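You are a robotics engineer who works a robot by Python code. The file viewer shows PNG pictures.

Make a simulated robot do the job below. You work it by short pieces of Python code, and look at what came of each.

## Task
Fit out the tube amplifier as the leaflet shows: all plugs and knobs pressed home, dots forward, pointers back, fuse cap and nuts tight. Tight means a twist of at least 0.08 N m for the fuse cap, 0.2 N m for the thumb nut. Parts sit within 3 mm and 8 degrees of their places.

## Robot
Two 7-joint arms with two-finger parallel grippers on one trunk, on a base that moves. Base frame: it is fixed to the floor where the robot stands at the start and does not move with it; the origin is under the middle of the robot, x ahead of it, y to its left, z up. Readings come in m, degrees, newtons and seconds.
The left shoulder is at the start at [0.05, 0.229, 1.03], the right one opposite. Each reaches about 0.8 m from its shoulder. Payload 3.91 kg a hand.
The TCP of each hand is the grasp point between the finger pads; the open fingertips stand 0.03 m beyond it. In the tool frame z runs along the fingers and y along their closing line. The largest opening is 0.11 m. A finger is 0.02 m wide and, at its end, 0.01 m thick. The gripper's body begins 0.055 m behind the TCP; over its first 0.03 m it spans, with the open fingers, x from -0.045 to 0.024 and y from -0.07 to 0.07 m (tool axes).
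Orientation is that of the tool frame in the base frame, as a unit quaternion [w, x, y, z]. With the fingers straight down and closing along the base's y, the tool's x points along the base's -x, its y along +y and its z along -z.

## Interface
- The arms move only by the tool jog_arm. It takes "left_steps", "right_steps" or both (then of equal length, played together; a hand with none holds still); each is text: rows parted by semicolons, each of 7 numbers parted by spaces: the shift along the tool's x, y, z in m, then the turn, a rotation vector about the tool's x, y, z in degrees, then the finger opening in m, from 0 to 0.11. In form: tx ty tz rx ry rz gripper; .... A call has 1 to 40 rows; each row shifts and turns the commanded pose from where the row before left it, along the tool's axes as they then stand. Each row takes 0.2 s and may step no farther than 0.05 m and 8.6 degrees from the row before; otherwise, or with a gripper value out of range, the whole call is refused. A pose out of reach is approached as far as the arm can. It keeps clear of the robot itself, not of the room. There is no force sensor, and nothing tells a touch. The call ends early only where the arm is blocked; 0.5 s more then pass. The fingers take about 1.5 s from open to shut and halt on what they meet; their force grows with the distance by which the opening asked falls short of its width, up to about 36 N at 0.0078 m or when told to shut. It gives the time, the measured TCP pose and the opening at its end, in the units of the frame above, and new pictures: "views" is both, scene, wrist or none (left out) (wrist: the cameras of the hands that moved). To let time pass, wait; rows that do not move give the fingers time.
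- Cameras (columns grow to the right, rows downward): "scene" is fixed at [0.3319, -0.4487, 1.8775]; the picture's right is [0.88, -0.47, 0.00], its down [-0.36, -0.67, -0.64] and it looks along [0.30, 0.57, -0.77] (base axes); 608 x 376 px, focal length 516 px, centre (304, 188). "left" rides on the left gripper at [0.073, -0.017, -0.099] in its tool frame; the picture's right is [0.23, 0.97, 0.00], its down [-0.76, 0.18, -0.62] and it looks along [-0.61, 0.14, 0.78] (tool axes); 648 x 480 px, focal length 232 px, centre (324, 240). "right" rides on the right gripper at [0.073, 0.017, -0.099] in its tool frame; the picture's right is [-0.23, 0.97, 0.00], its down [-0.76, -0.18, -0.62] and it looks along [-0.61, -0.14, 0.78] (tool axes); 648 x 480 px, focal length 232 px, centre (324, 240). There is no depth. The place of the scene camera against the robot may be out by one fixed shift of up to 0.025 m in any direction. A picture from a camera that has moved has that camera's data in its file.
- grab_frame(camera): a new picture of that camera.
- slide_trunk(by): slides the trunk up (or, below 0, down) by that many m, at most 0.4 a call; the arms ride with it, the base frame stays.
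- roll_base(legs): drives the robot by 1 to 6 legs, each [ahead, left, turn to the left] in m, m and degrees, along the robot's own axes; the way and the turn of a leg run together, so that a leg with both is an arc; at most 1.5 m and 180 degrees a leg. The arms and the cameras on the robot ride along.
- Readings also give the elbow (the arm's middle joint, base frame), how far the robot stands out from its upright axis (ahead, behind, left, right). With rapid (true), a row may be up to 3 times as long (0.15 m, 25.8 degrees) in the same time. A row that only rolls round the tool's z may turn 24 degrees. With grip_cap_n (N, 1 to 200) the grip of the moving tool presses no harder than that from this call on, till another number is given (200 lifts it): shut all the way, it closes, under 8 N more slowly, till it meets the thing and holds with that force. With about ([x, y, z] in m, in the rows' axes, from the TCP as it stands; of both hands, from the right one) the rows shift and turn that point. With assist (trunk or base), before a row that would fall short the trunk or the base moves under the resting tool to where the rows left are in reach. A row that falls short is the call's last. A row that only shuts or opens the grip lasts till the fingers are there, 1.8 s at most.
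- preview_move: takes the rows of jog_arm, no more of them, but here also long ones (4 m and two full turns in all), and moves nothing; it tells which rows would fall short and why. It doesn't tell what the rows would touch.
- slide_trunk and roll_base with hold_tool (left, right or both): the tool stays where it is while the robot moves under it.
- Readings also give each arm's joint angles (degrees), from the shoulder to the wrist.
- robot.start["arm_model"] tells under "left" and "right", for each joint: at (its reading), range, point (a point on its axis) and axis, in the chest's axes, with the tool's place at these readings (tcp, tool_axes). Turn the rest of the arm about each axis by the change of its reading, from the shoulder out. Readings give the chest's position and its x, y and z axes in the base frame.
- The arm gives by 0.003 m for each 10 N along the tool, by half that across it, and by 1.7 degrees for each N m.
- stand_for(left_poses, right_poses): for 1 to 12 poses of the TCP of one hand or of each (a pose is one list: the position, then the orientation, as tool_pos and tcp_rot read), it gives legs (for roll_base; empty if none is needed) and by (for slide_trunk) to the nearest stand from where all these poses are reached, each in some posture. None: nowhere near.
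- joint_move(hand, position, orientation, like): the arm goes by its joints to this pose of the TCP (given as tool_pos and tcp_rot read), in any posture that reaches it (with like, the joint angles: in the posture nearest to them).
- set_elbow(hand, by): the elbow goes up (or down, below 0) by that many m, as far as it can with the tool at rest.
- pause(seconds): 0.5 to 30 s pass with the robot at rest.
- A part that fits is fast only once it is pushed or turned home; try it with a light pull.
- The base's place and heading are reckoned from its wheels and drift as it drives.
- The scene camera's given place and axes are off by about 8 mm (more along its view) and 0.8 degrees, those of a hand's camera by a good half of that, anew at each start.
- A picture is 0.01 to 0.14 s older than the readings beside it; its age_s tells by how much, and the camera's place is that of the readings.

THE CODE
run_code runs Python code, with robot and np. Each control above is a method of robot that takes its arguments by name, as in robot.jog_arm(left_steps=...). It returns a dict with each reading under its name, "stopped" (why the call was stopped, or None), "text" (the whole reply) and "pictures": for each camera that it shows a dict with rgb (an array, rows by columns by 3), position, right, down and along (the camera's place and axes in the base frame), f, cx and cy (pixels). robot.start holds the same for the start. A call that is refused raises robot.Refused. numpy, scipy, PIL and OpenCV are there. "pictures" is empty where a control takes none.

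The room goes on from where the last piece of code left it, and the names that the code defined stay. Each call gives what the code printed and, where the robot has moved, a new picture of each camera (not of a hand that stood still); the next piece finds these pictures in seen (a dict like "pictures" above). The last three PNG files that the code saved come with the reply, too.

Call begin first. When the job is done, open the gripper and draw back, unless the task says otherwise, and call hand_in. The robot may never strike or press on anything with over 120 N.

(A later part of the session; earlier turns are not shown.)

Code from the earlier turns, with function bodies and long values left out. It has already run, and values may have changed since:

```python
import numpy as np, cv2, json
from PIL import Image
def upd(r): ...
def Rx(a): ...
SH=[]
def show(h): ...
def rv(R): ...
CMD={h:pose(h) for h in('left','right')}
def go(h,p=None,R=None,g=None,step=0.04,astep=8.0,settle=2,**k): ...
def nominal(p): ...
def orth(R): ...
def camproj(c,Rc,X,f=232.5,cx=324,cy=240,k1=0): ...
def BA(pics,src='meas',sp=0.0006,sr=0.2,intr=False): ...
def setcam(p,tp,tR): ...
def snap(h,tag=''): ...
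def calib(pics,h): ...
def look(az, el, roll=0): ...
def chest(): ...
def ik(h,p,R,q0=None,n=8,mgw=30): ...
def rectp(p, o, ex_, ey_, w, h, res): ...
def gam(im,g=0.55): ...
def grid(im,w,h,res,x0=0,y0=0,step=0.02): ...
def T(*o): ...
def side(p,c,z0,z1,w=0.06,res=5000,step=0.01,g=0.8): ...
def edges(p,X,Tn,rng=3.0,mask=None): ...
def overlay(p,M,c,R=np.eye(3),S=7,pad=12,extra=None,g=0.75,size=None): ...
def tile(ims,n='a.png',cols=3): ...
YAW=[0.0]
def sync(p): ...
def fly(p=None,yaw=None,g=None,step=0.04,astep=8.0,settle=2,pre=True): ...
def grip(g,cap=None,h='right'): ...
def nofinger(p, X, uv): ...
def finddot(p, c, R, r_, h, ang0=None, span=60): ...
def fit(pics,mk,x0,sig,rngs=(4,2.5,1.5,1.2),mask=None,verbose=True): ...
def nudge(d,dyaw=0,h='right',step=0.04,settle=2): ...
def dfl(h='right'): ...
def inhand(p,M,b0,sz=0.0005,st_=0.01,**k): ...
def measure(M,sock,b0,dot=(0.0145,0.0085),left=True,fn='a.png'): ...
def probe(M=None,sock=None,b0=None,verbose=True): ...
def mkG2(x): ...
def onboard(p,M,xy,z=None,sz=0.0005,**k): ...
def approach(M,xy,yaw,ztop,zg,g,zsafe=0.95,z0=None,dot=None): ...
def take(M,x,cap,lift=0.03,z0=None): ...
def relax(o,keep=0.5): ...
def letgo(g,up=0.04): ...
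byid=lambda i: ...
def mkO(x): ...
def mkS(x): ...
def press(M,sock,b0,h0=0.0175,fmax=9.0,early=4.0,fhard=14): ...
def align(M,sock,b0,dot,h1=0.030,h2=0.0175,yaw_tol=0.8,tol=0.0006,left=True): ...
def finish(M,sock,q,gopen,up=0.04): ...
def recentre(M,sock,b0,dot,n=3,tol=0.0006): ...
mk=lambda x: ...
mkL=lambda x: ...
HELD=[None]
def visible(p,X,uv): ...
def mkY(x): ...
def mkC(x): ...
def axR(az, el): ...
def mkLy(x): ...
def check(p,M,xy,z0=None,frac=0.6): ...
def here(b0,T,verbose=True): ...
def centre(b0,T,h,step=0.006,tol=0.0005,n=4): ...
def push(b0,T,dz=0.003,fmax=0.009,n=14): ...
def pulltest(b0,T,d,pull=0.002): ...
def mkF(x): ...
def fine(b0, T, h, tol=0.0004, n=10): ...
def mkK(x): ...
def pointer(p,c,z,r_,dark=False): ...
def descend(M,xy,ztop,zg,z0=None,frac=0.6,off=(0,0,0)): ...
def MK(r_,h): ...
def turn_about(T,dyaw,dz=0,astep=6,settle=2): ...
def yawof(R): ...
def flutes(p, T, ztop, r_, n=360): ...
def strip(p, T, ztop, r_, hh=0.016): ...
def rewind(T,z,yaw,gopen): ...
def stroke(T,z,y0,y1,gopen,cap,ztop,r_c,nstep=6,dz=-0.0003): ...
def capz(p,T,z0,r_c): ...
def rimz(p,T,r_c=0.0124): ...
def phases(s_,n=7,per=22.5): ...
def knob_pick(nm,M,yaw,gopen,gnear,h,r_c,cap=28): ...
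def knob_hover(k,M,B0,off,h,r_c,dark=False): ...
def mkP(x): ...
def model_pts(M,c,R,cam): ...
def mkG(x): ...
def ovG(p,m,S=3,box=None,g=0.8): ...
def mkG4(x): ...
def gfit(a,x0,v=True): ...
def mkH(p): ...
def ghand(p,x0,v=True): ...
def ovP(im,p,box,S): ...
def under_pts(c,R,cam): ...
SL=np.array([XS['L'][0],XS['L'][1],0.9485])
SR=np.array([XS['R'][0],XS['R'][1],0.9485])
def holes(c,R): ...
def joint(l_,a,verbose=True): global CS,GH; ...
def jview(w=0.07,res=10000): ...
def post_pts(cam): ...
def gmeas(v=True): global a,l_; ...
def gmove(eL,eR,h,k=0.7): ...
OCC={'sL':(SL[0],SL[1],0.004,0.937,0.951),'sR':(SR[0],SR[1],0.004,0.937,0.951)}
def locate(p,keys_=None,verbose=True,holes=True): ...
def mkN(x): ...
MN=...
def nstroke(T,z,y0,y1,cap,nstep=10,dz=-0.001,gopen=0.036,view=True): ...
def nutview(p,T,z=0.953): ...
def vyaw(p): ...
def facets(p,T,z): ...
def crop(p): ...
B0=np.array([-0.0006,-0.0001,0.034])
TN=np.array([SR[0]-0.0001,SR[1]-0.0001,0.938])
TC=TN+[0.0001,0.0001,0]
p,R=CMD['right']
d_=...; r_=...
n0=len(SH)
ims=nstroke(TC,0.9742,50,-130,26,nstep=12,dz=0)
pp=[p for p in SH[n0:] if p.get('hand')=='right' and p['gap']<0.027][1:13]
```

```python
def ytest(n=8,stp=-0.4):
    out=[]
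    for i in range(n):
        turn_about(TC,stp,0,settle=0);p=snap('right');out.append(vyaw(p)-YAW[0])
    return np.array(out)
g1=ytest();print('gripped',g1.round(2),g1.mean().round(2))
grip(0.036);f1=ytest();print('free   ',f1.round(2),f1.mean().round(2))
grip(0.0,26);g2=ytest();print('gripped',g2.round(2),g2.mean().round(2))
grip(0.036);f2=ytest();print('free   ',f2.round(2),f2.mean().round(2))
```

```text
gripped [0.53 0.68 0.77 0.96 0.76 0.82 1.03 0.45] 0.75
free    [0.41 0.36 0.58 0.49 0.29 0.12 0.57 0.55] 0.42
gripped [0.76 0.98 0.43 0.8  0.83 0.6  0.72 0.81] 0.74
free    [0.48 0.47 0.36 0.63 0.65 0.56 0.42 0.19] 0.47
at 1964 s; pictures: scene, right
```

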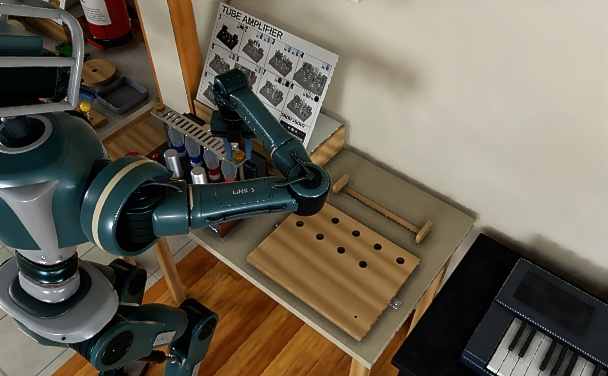

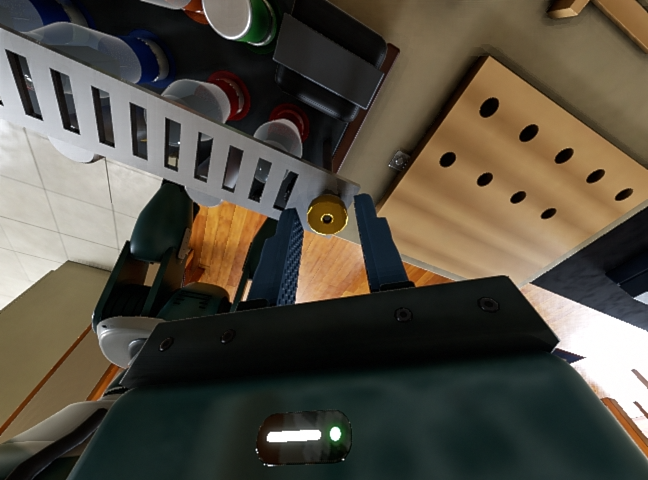

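```python
n0=len(SH)
ims=nstroke(TC,0.9738,0,-72,200,nstep=9,dz=0)
g1=ytest(10,-0.6);print('gripped',g1.round(2),g1.mean().round(2))
grip(0.036);f1=ytest(10,-0.6);print('free   ',f1.round(2),f1.mean().round(2))
pp=[p for p in SH[n0:] if p.get('hand')=='right' and p['gap']<0.027][1:11]
tile([crop(p) for p in pp],cols=5)
```

```text
nut h before 0.6
lag [0.0, 0.4, 0.44, 0.32, 0.58, 0.24, 0.46, 0.33, 0.25, 0.17] 
gap [24.5, 24.5, 24.5, 24.5, 24.6, 24.3, 24.6, 24.9, 24.9, 24.6] 
z [973.0, 972.7, 972.8, 972.6, 972.5, 972.5, 972.6, 972.2, 972.4, 972.3] off [0.1, 0.3, 0.3, 0.5, 0.7, 0.7, 0.6, 0.2, 0.2, 0.1]
gripped [0.86 0.8  0.7  0.61 0.58 0.5  0.51 0.82 0.54 0.81] 0.67
free    [0.26 0.28 0.56 0.39 0.39 0.5  0.32 0.42 0.43 0.34] 0.39
at 1988 s; pictures: scene, right, a.png
```

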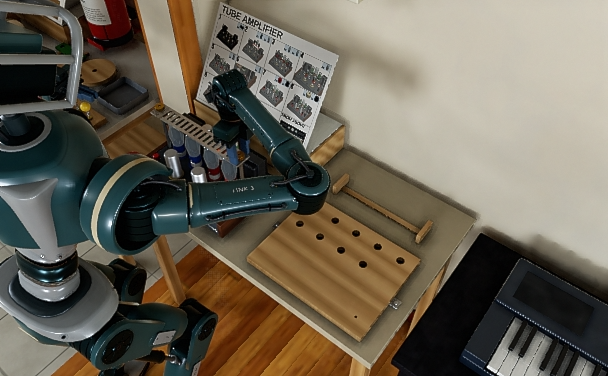

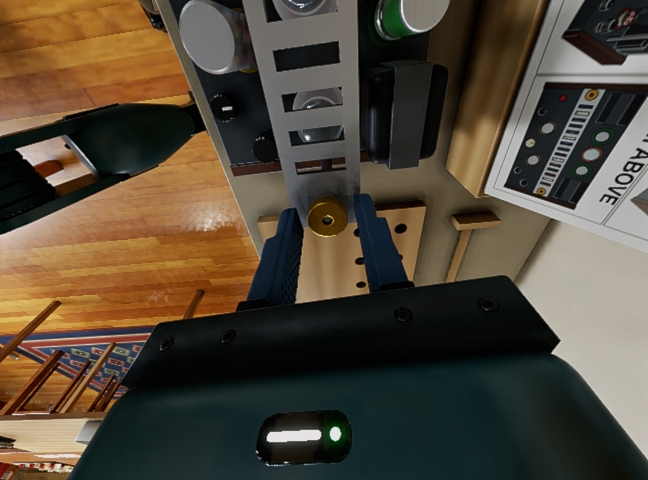

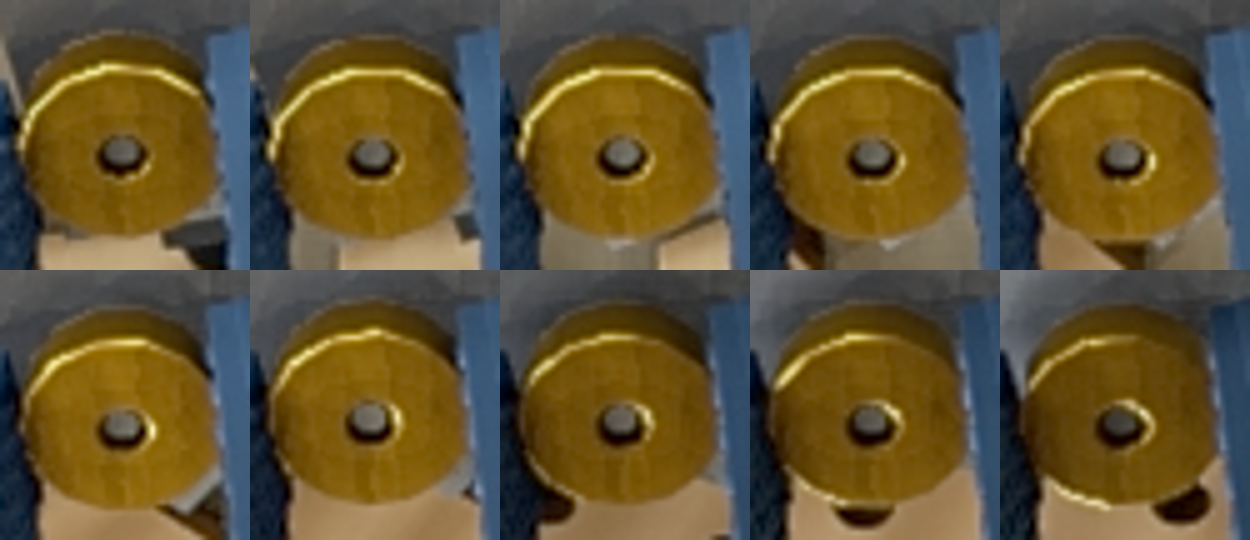

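```python
HELD[0]=None;OCC['sR']=(SR[0],SR[1],0.0135,0.937,0.953)
a,b=letgo(0.038,0.045)
fly([SR[0],SR[1],1.03],step=0.02);fly([SL[0],SL[1],1.03],-60,g=0.040,step=0.025)
TL2=np.array([SL[0]-0.0001,SL[1],0.938]);TC=TL2
fly([TC[0],TC[1],0.995],step=0.008)
r_,e,d_=here(np.zeros(3),np.array([TC[0],TC[1],0.995]));sync(r_);x=onboard(r_,MN,TC,0.938);sync(r_)
fly([TC[0],TC[1],0.9745],step=0.004)
HELD[0]=(0.013,0.019,0.034);n0=len(SH)
ims=nstroke(TC,0.9738,-70,-150,200,nstep=10,dz=0)
g1=ytest(8,-0.6);print('gripped',g1.round(2),g1.mean().round(2))
grip(0.036);f1=ytest(8,-0.6);print('free   ',f1.round(2),f1.mean().round(2))
pp=[p for p in SH[n0:] if p.get('hand')=='right' and p['gap']<0.027][1:11]
tile([crop(p) for p in pp],cols=5)
```

```text
e [ 1.45  0.27 -0.99] give [ 1.5  0.3 -1. ] rot [ 0.09 -0.17 -0.08] tilt [0.17 0.09] gap 0.0396
fit [0.7368 0.4508 0.9381] sd [0.0002 0.0003 0.0005] n 44 / 44 mad 0.36
nut h before 0.8
lag [-0.0, 0.55, 0.54, 0.33, 0.32, 0.63, 0.45, 0.48, 0.61, 0.53, 0.56] 
gap [24.7, 24.8, 24.4, 24.7, 24.5, 24.5, 24.3, 24.4, 24.0, 24.7, 24.5] 
z [973.7, 973.5, 973.6, 973.6, 973.4, 973.6, 973.5, 973.8, 973.3, 973.7, 973.4] off [0.3, 0.2, 0.3, 0.4, 0.4, 0.4, 0.5, 0.5, 0.4, 0.3, 0.3]
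gripped [0.42 0.82 0.78 0.8  0.81 0.88 0.93 0.6 ] 0.76
free    [0.08 0.26 0.27 0.4  0.32 0.24 0.46 0.34] 0.3
at 2018 s; pictures: scene, right, a.png
```

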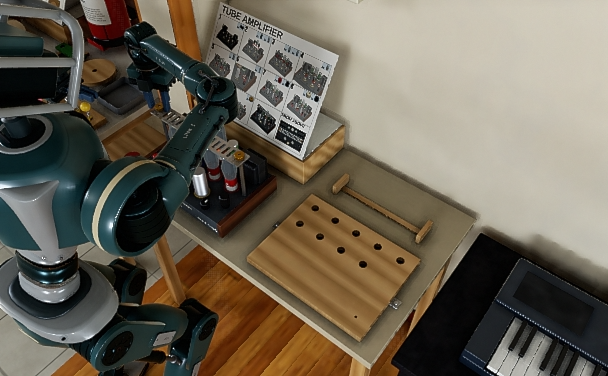

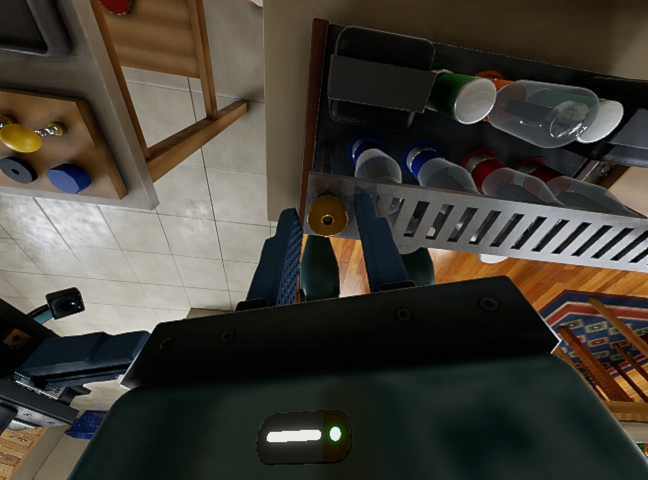

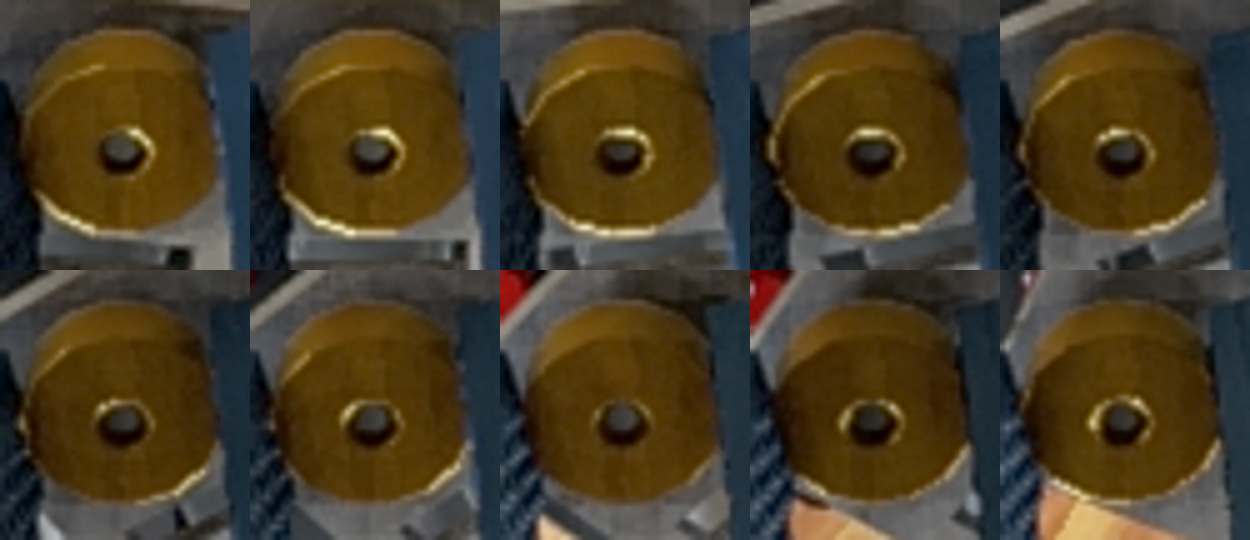

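```python
HELD[0]=None
a,b=letgo(0.040,0.045)
fly([SL[0],SL[1],1.03],step=0.02);fly([SR[0],SR[1],1.03],-70,g=0.040,step=0.025)
TC=np.array([SR[0],SR[1],0.938])
fly([TC[0],TC[1],0.995],step=0.008)
r_,e,d_=here(np.zeros(3),np.array([TC[0],TC[1],0.995]));sync(r_);x=onboard(r_,MN,TC,0.938)
fly([TC[0],TC[1],0.9745],step=0.004)
HELD[0]=(0.013,0.019,0.034)
ims=nstroke(TC,0.9738,-70,-120,200,nstep=6,dz=0)
g1=ytest(16,-1.5);print('gripped',g1.round(2),g1.mean().round(2))
grip(0.036);f1=ytest(12,-1.5);print('free   ',f1.round(2),f1.mean().round(2))
print('twist at rest %.2f N m'%((g1.mean()-f1.mean())/1.7))
```

```text
e [ 1.21  0.48 -0.28] give [ 1.2  0.5 -0.3] rot [ 0.   -0.18  0.09] tilt [0.18 0.  ] gap 0.0402
fit [0.7366 0.1546 0.9379] sd [0.0002 0.0003 0.0005] n 44 / 44 mad 0.30
nut h before 0.0
lag [0.0, 0.16, 0.23, 0.24, 0.02, 0.19, 0.02] 
gap [24.6, 24.2, 24.5, 24.3, 24.4, 24.4, 24.7] 
z [973.7, 973.6, 973.9, 973.7, 973.7, 973.5, 973.9] off [0.5, 0.3, 0.2, 0.2, 0.2, 0.2, 0.2]
gripped [0.6  0.26 0.62 0.88 0.84 0.77 0.6  0.65 0.71 0.18 0.75 0.39 0.64 0.61 0.55 0.72] 0.61
free    [ 0.26  0.18  0.02  0.19 -0.06 -0.07  0.25  0.17  0.09  0.12  0.06  0.16] 0.11
twist at rest 0.29 N m
at 2053 s; pictures: scene, right
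```

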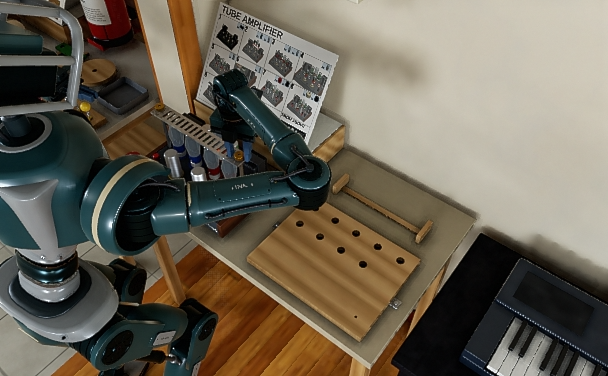

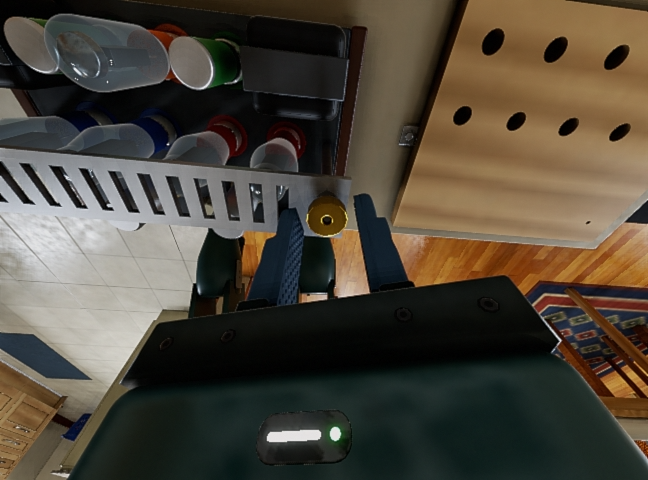

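```python
HELD[0]=None
a,b=letgo(0.045,0.045)
fly([SR[0],SR[1],1.03],step=0.02)
FV=[]
fly([0.66,0.30,1.03],0,g=0.11,step=0.025);fly([0.64,0.30,0.99],step=0.012);FV.append(snap('right'))
fly([0.66,0.30,1.04],step=0.02);fly([0.78,0.28,1.04],-10,step=0.02);FV.append(snap('right'))
def up(p,box,S): 
    return np.array(Image.fromarray(gam(p['rgb'],0.7)).crop(box).resize((int((box[2]-box[0])*S),int((box[3]-box[1])*S)),Image.BICUBIC))[::-1,::-1]
tile([up(FV[0],(100,40,560,300),3.5)],'a.png');tile([up(FV[1],(60,20,600,320),3.2)],'b.png')
fly([0.80,0.20,1.04],-90,step=0.02);FV.append(snap('right'))
tile([np.rot90(np.array(Image.fromarray(gam(FV[2]['rgb'],0.8)).crop((330,0,648,340)).resize((1272,1360),Image.BICUBIC)))],'c.png')
```

```text
at 2068 s; pictures: scene, right, a.png, b.png, c.png
```

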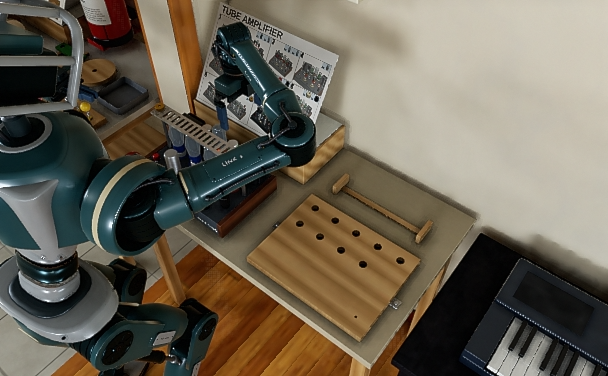

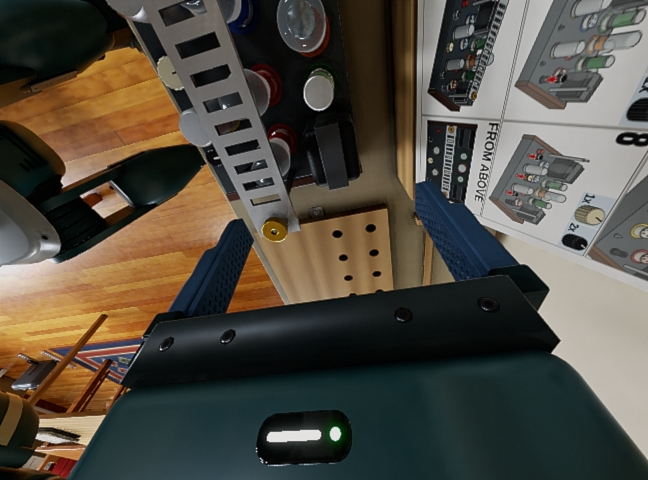

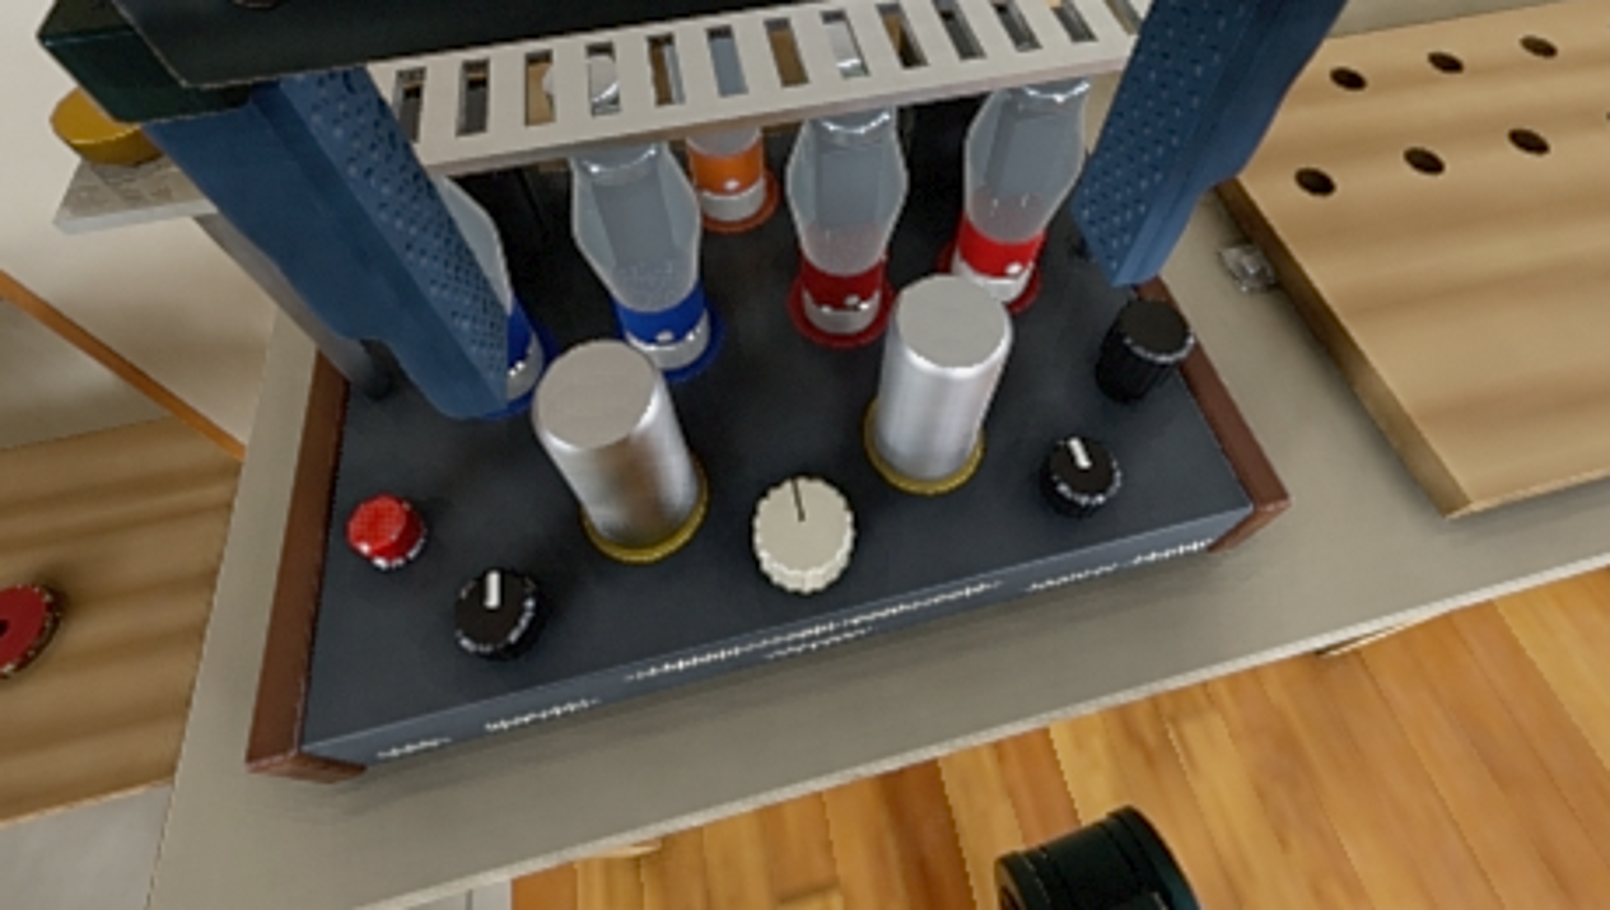

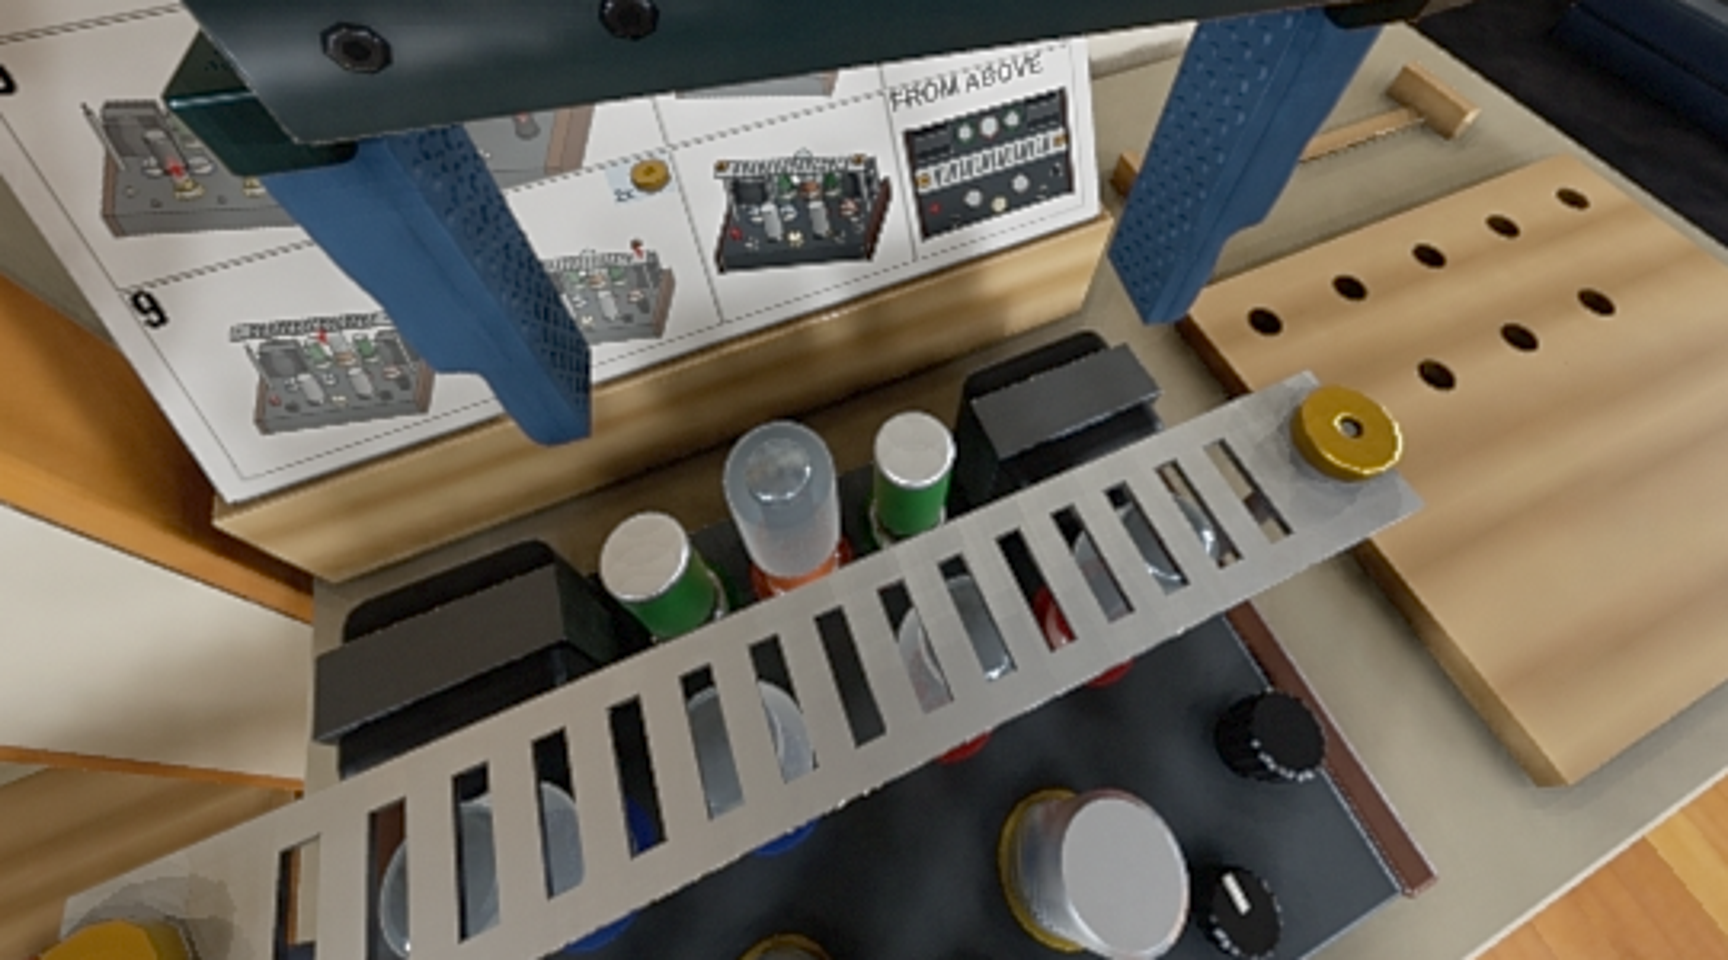

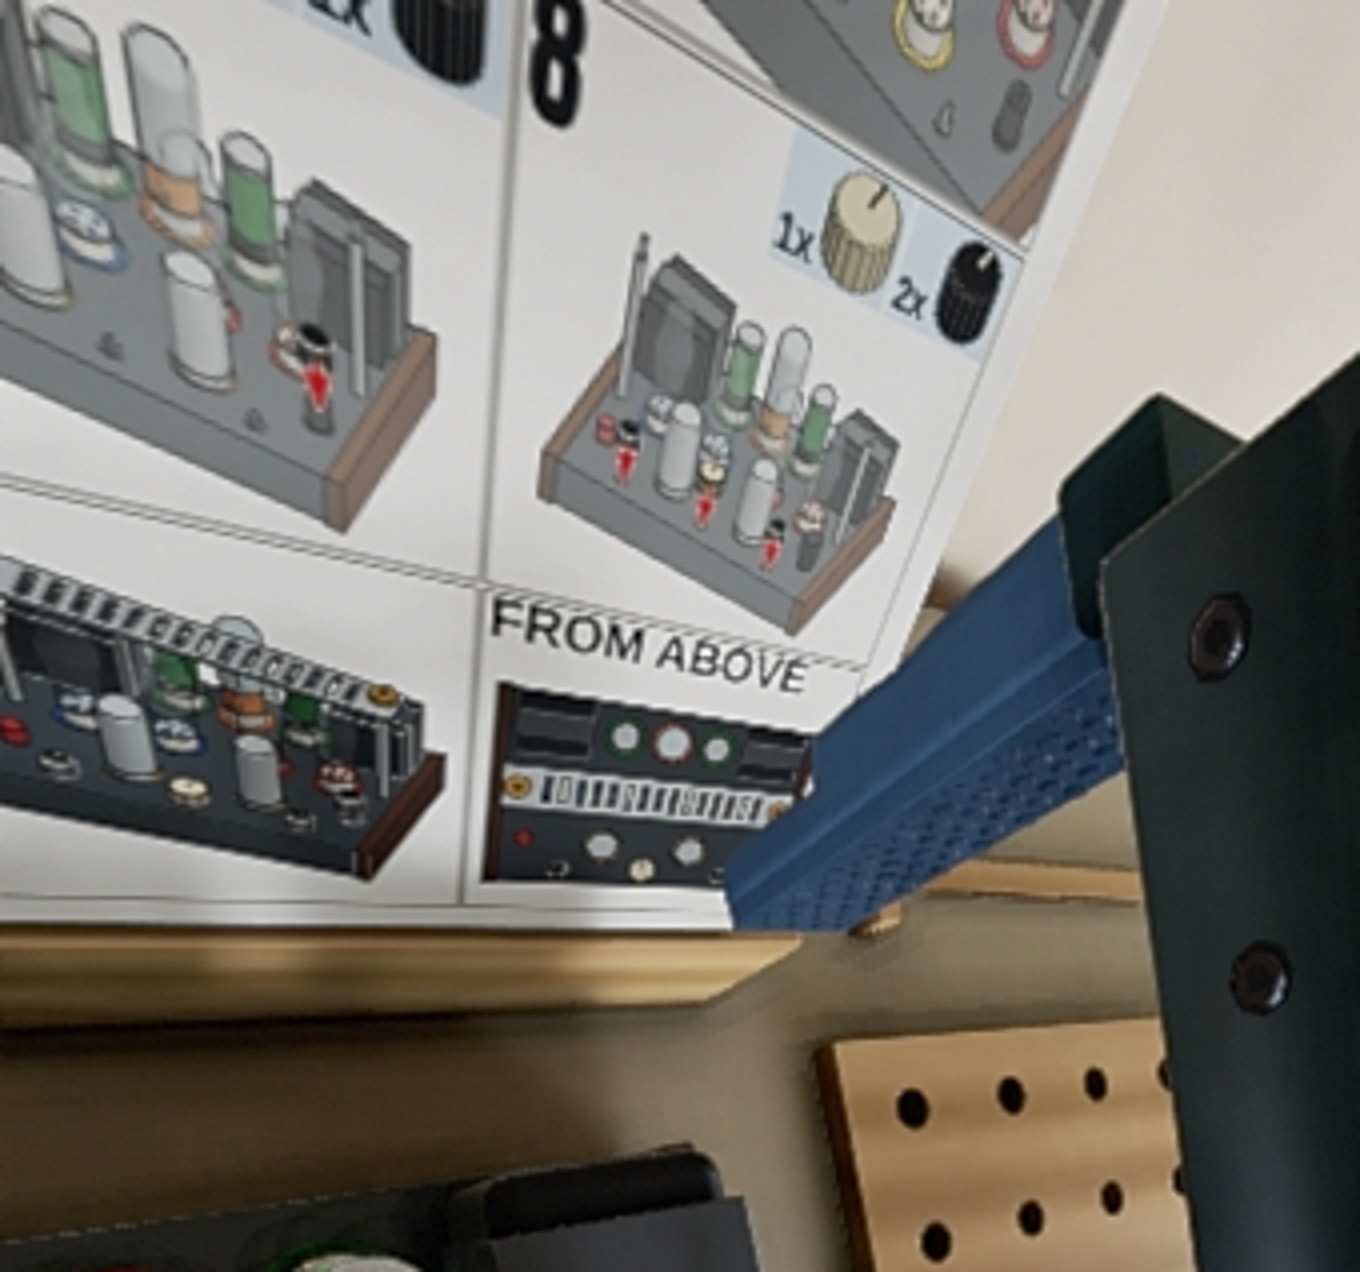

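```python
fly([0.72,0.10,1.08],-70,step=0.025);fly([0.60,-0.15,1.08],-50,g=0.11,step=0.025)
go('left',[0.50,0.63,1.06],look(-70,-15,0),step=0.02);grip(0.11,h='left')
r=upd(robot.pause(seconds=2));show('left');show('right')
s=robot.grab_frame(camera='scene')['pictures']['scene']
Image.fromarray(gam(s['rgb'],0.8)).crop((110,0,490,376)).resize((1140,1128),Image.BICUBIC).save('a.png')
```

```text
left [0.4998 0.6296 1.0622] z [ 0.3281 -0.9086 -0.2586] x [-0.0877  0.2433 -0.966 ] gap 0.1096 J [88.5, 124.3, -94.9, 126.9, -17.1, 74.3, 88.4]
right [ 0.6    -0.1502  1.0794] z [-0.0056 -0.0008 -1.    ] x [-0.6417  0.767   0.0029] gap 0.1102 J [94.8, 109.7, -65.0, 124.2, -73.7, 115.3, -104.1]
at 2079 s; pictures: scene, right, left, a.png
```

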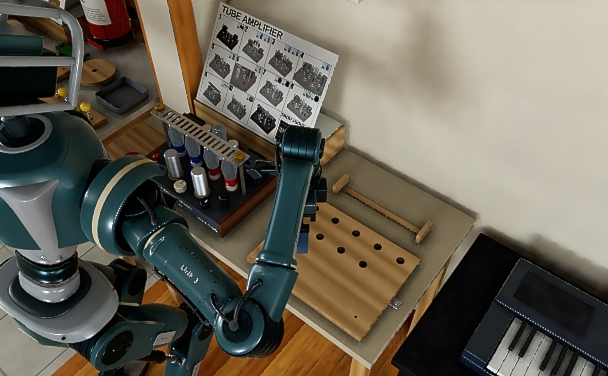

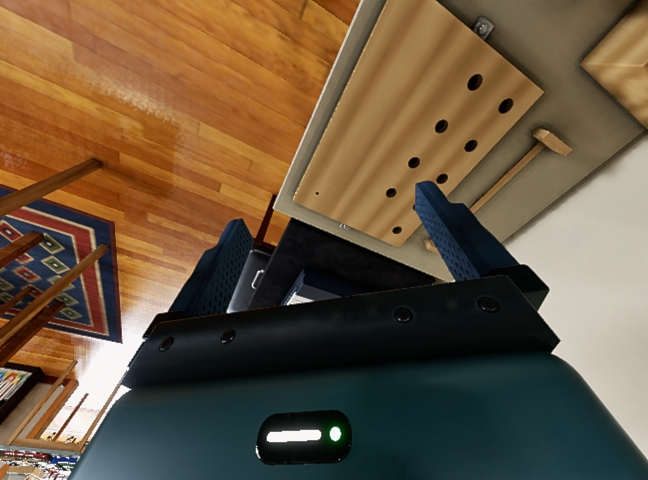

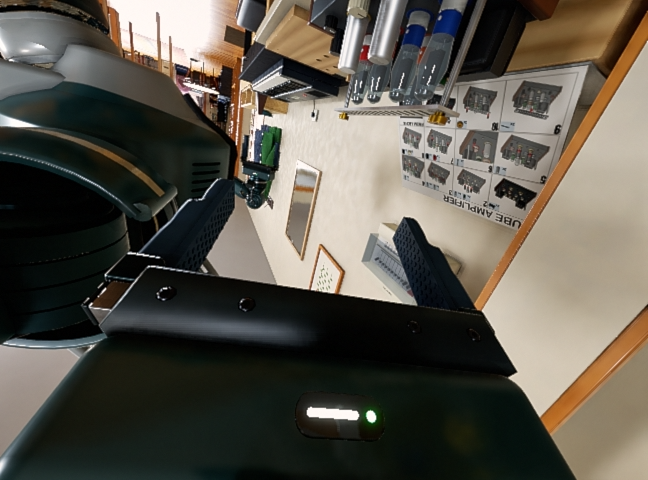

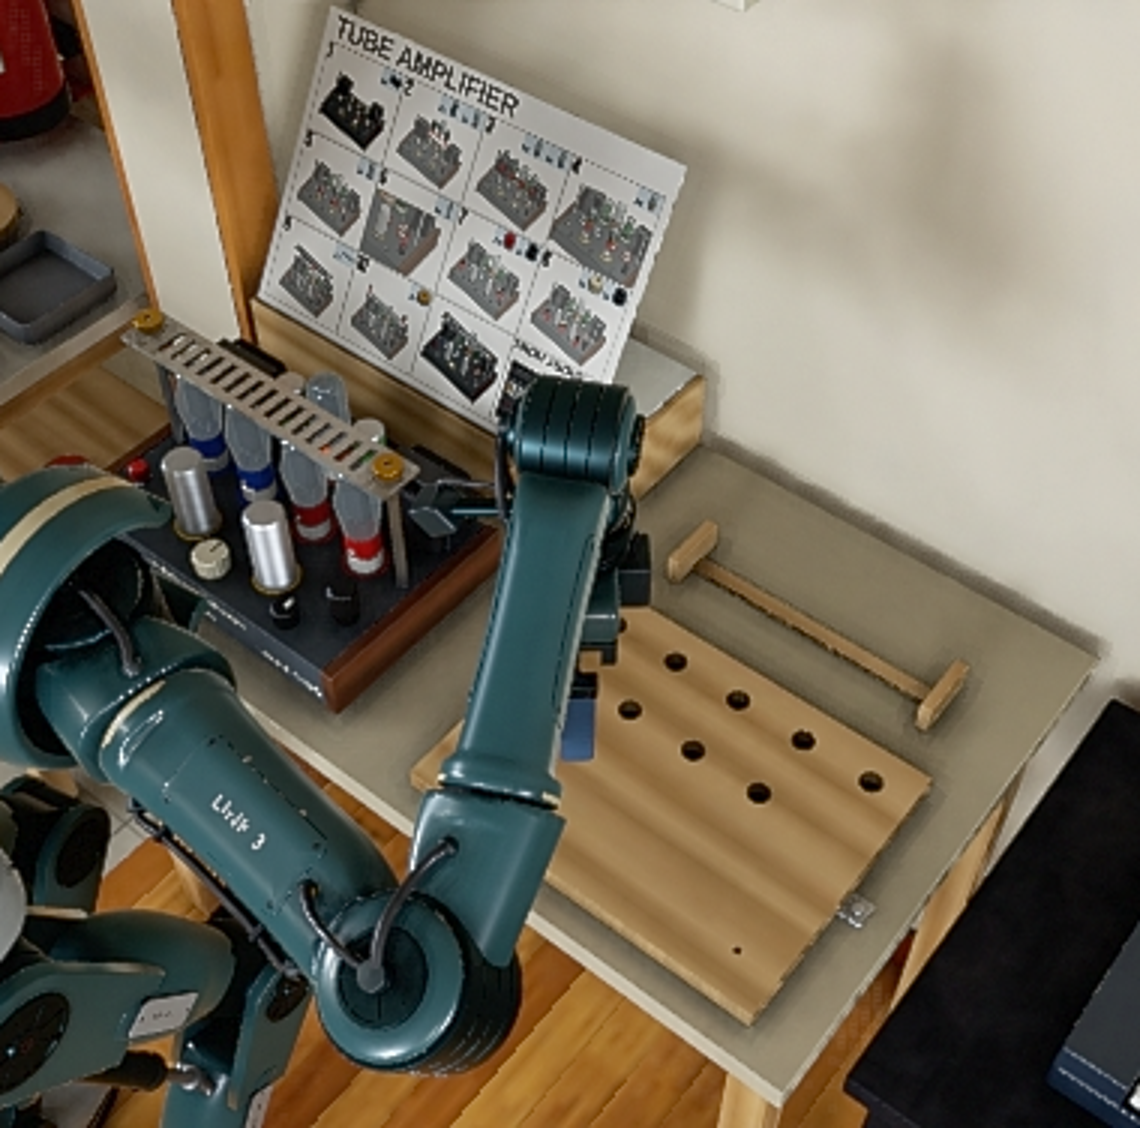

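Request:
hand_in()

```text
Handed in.
```

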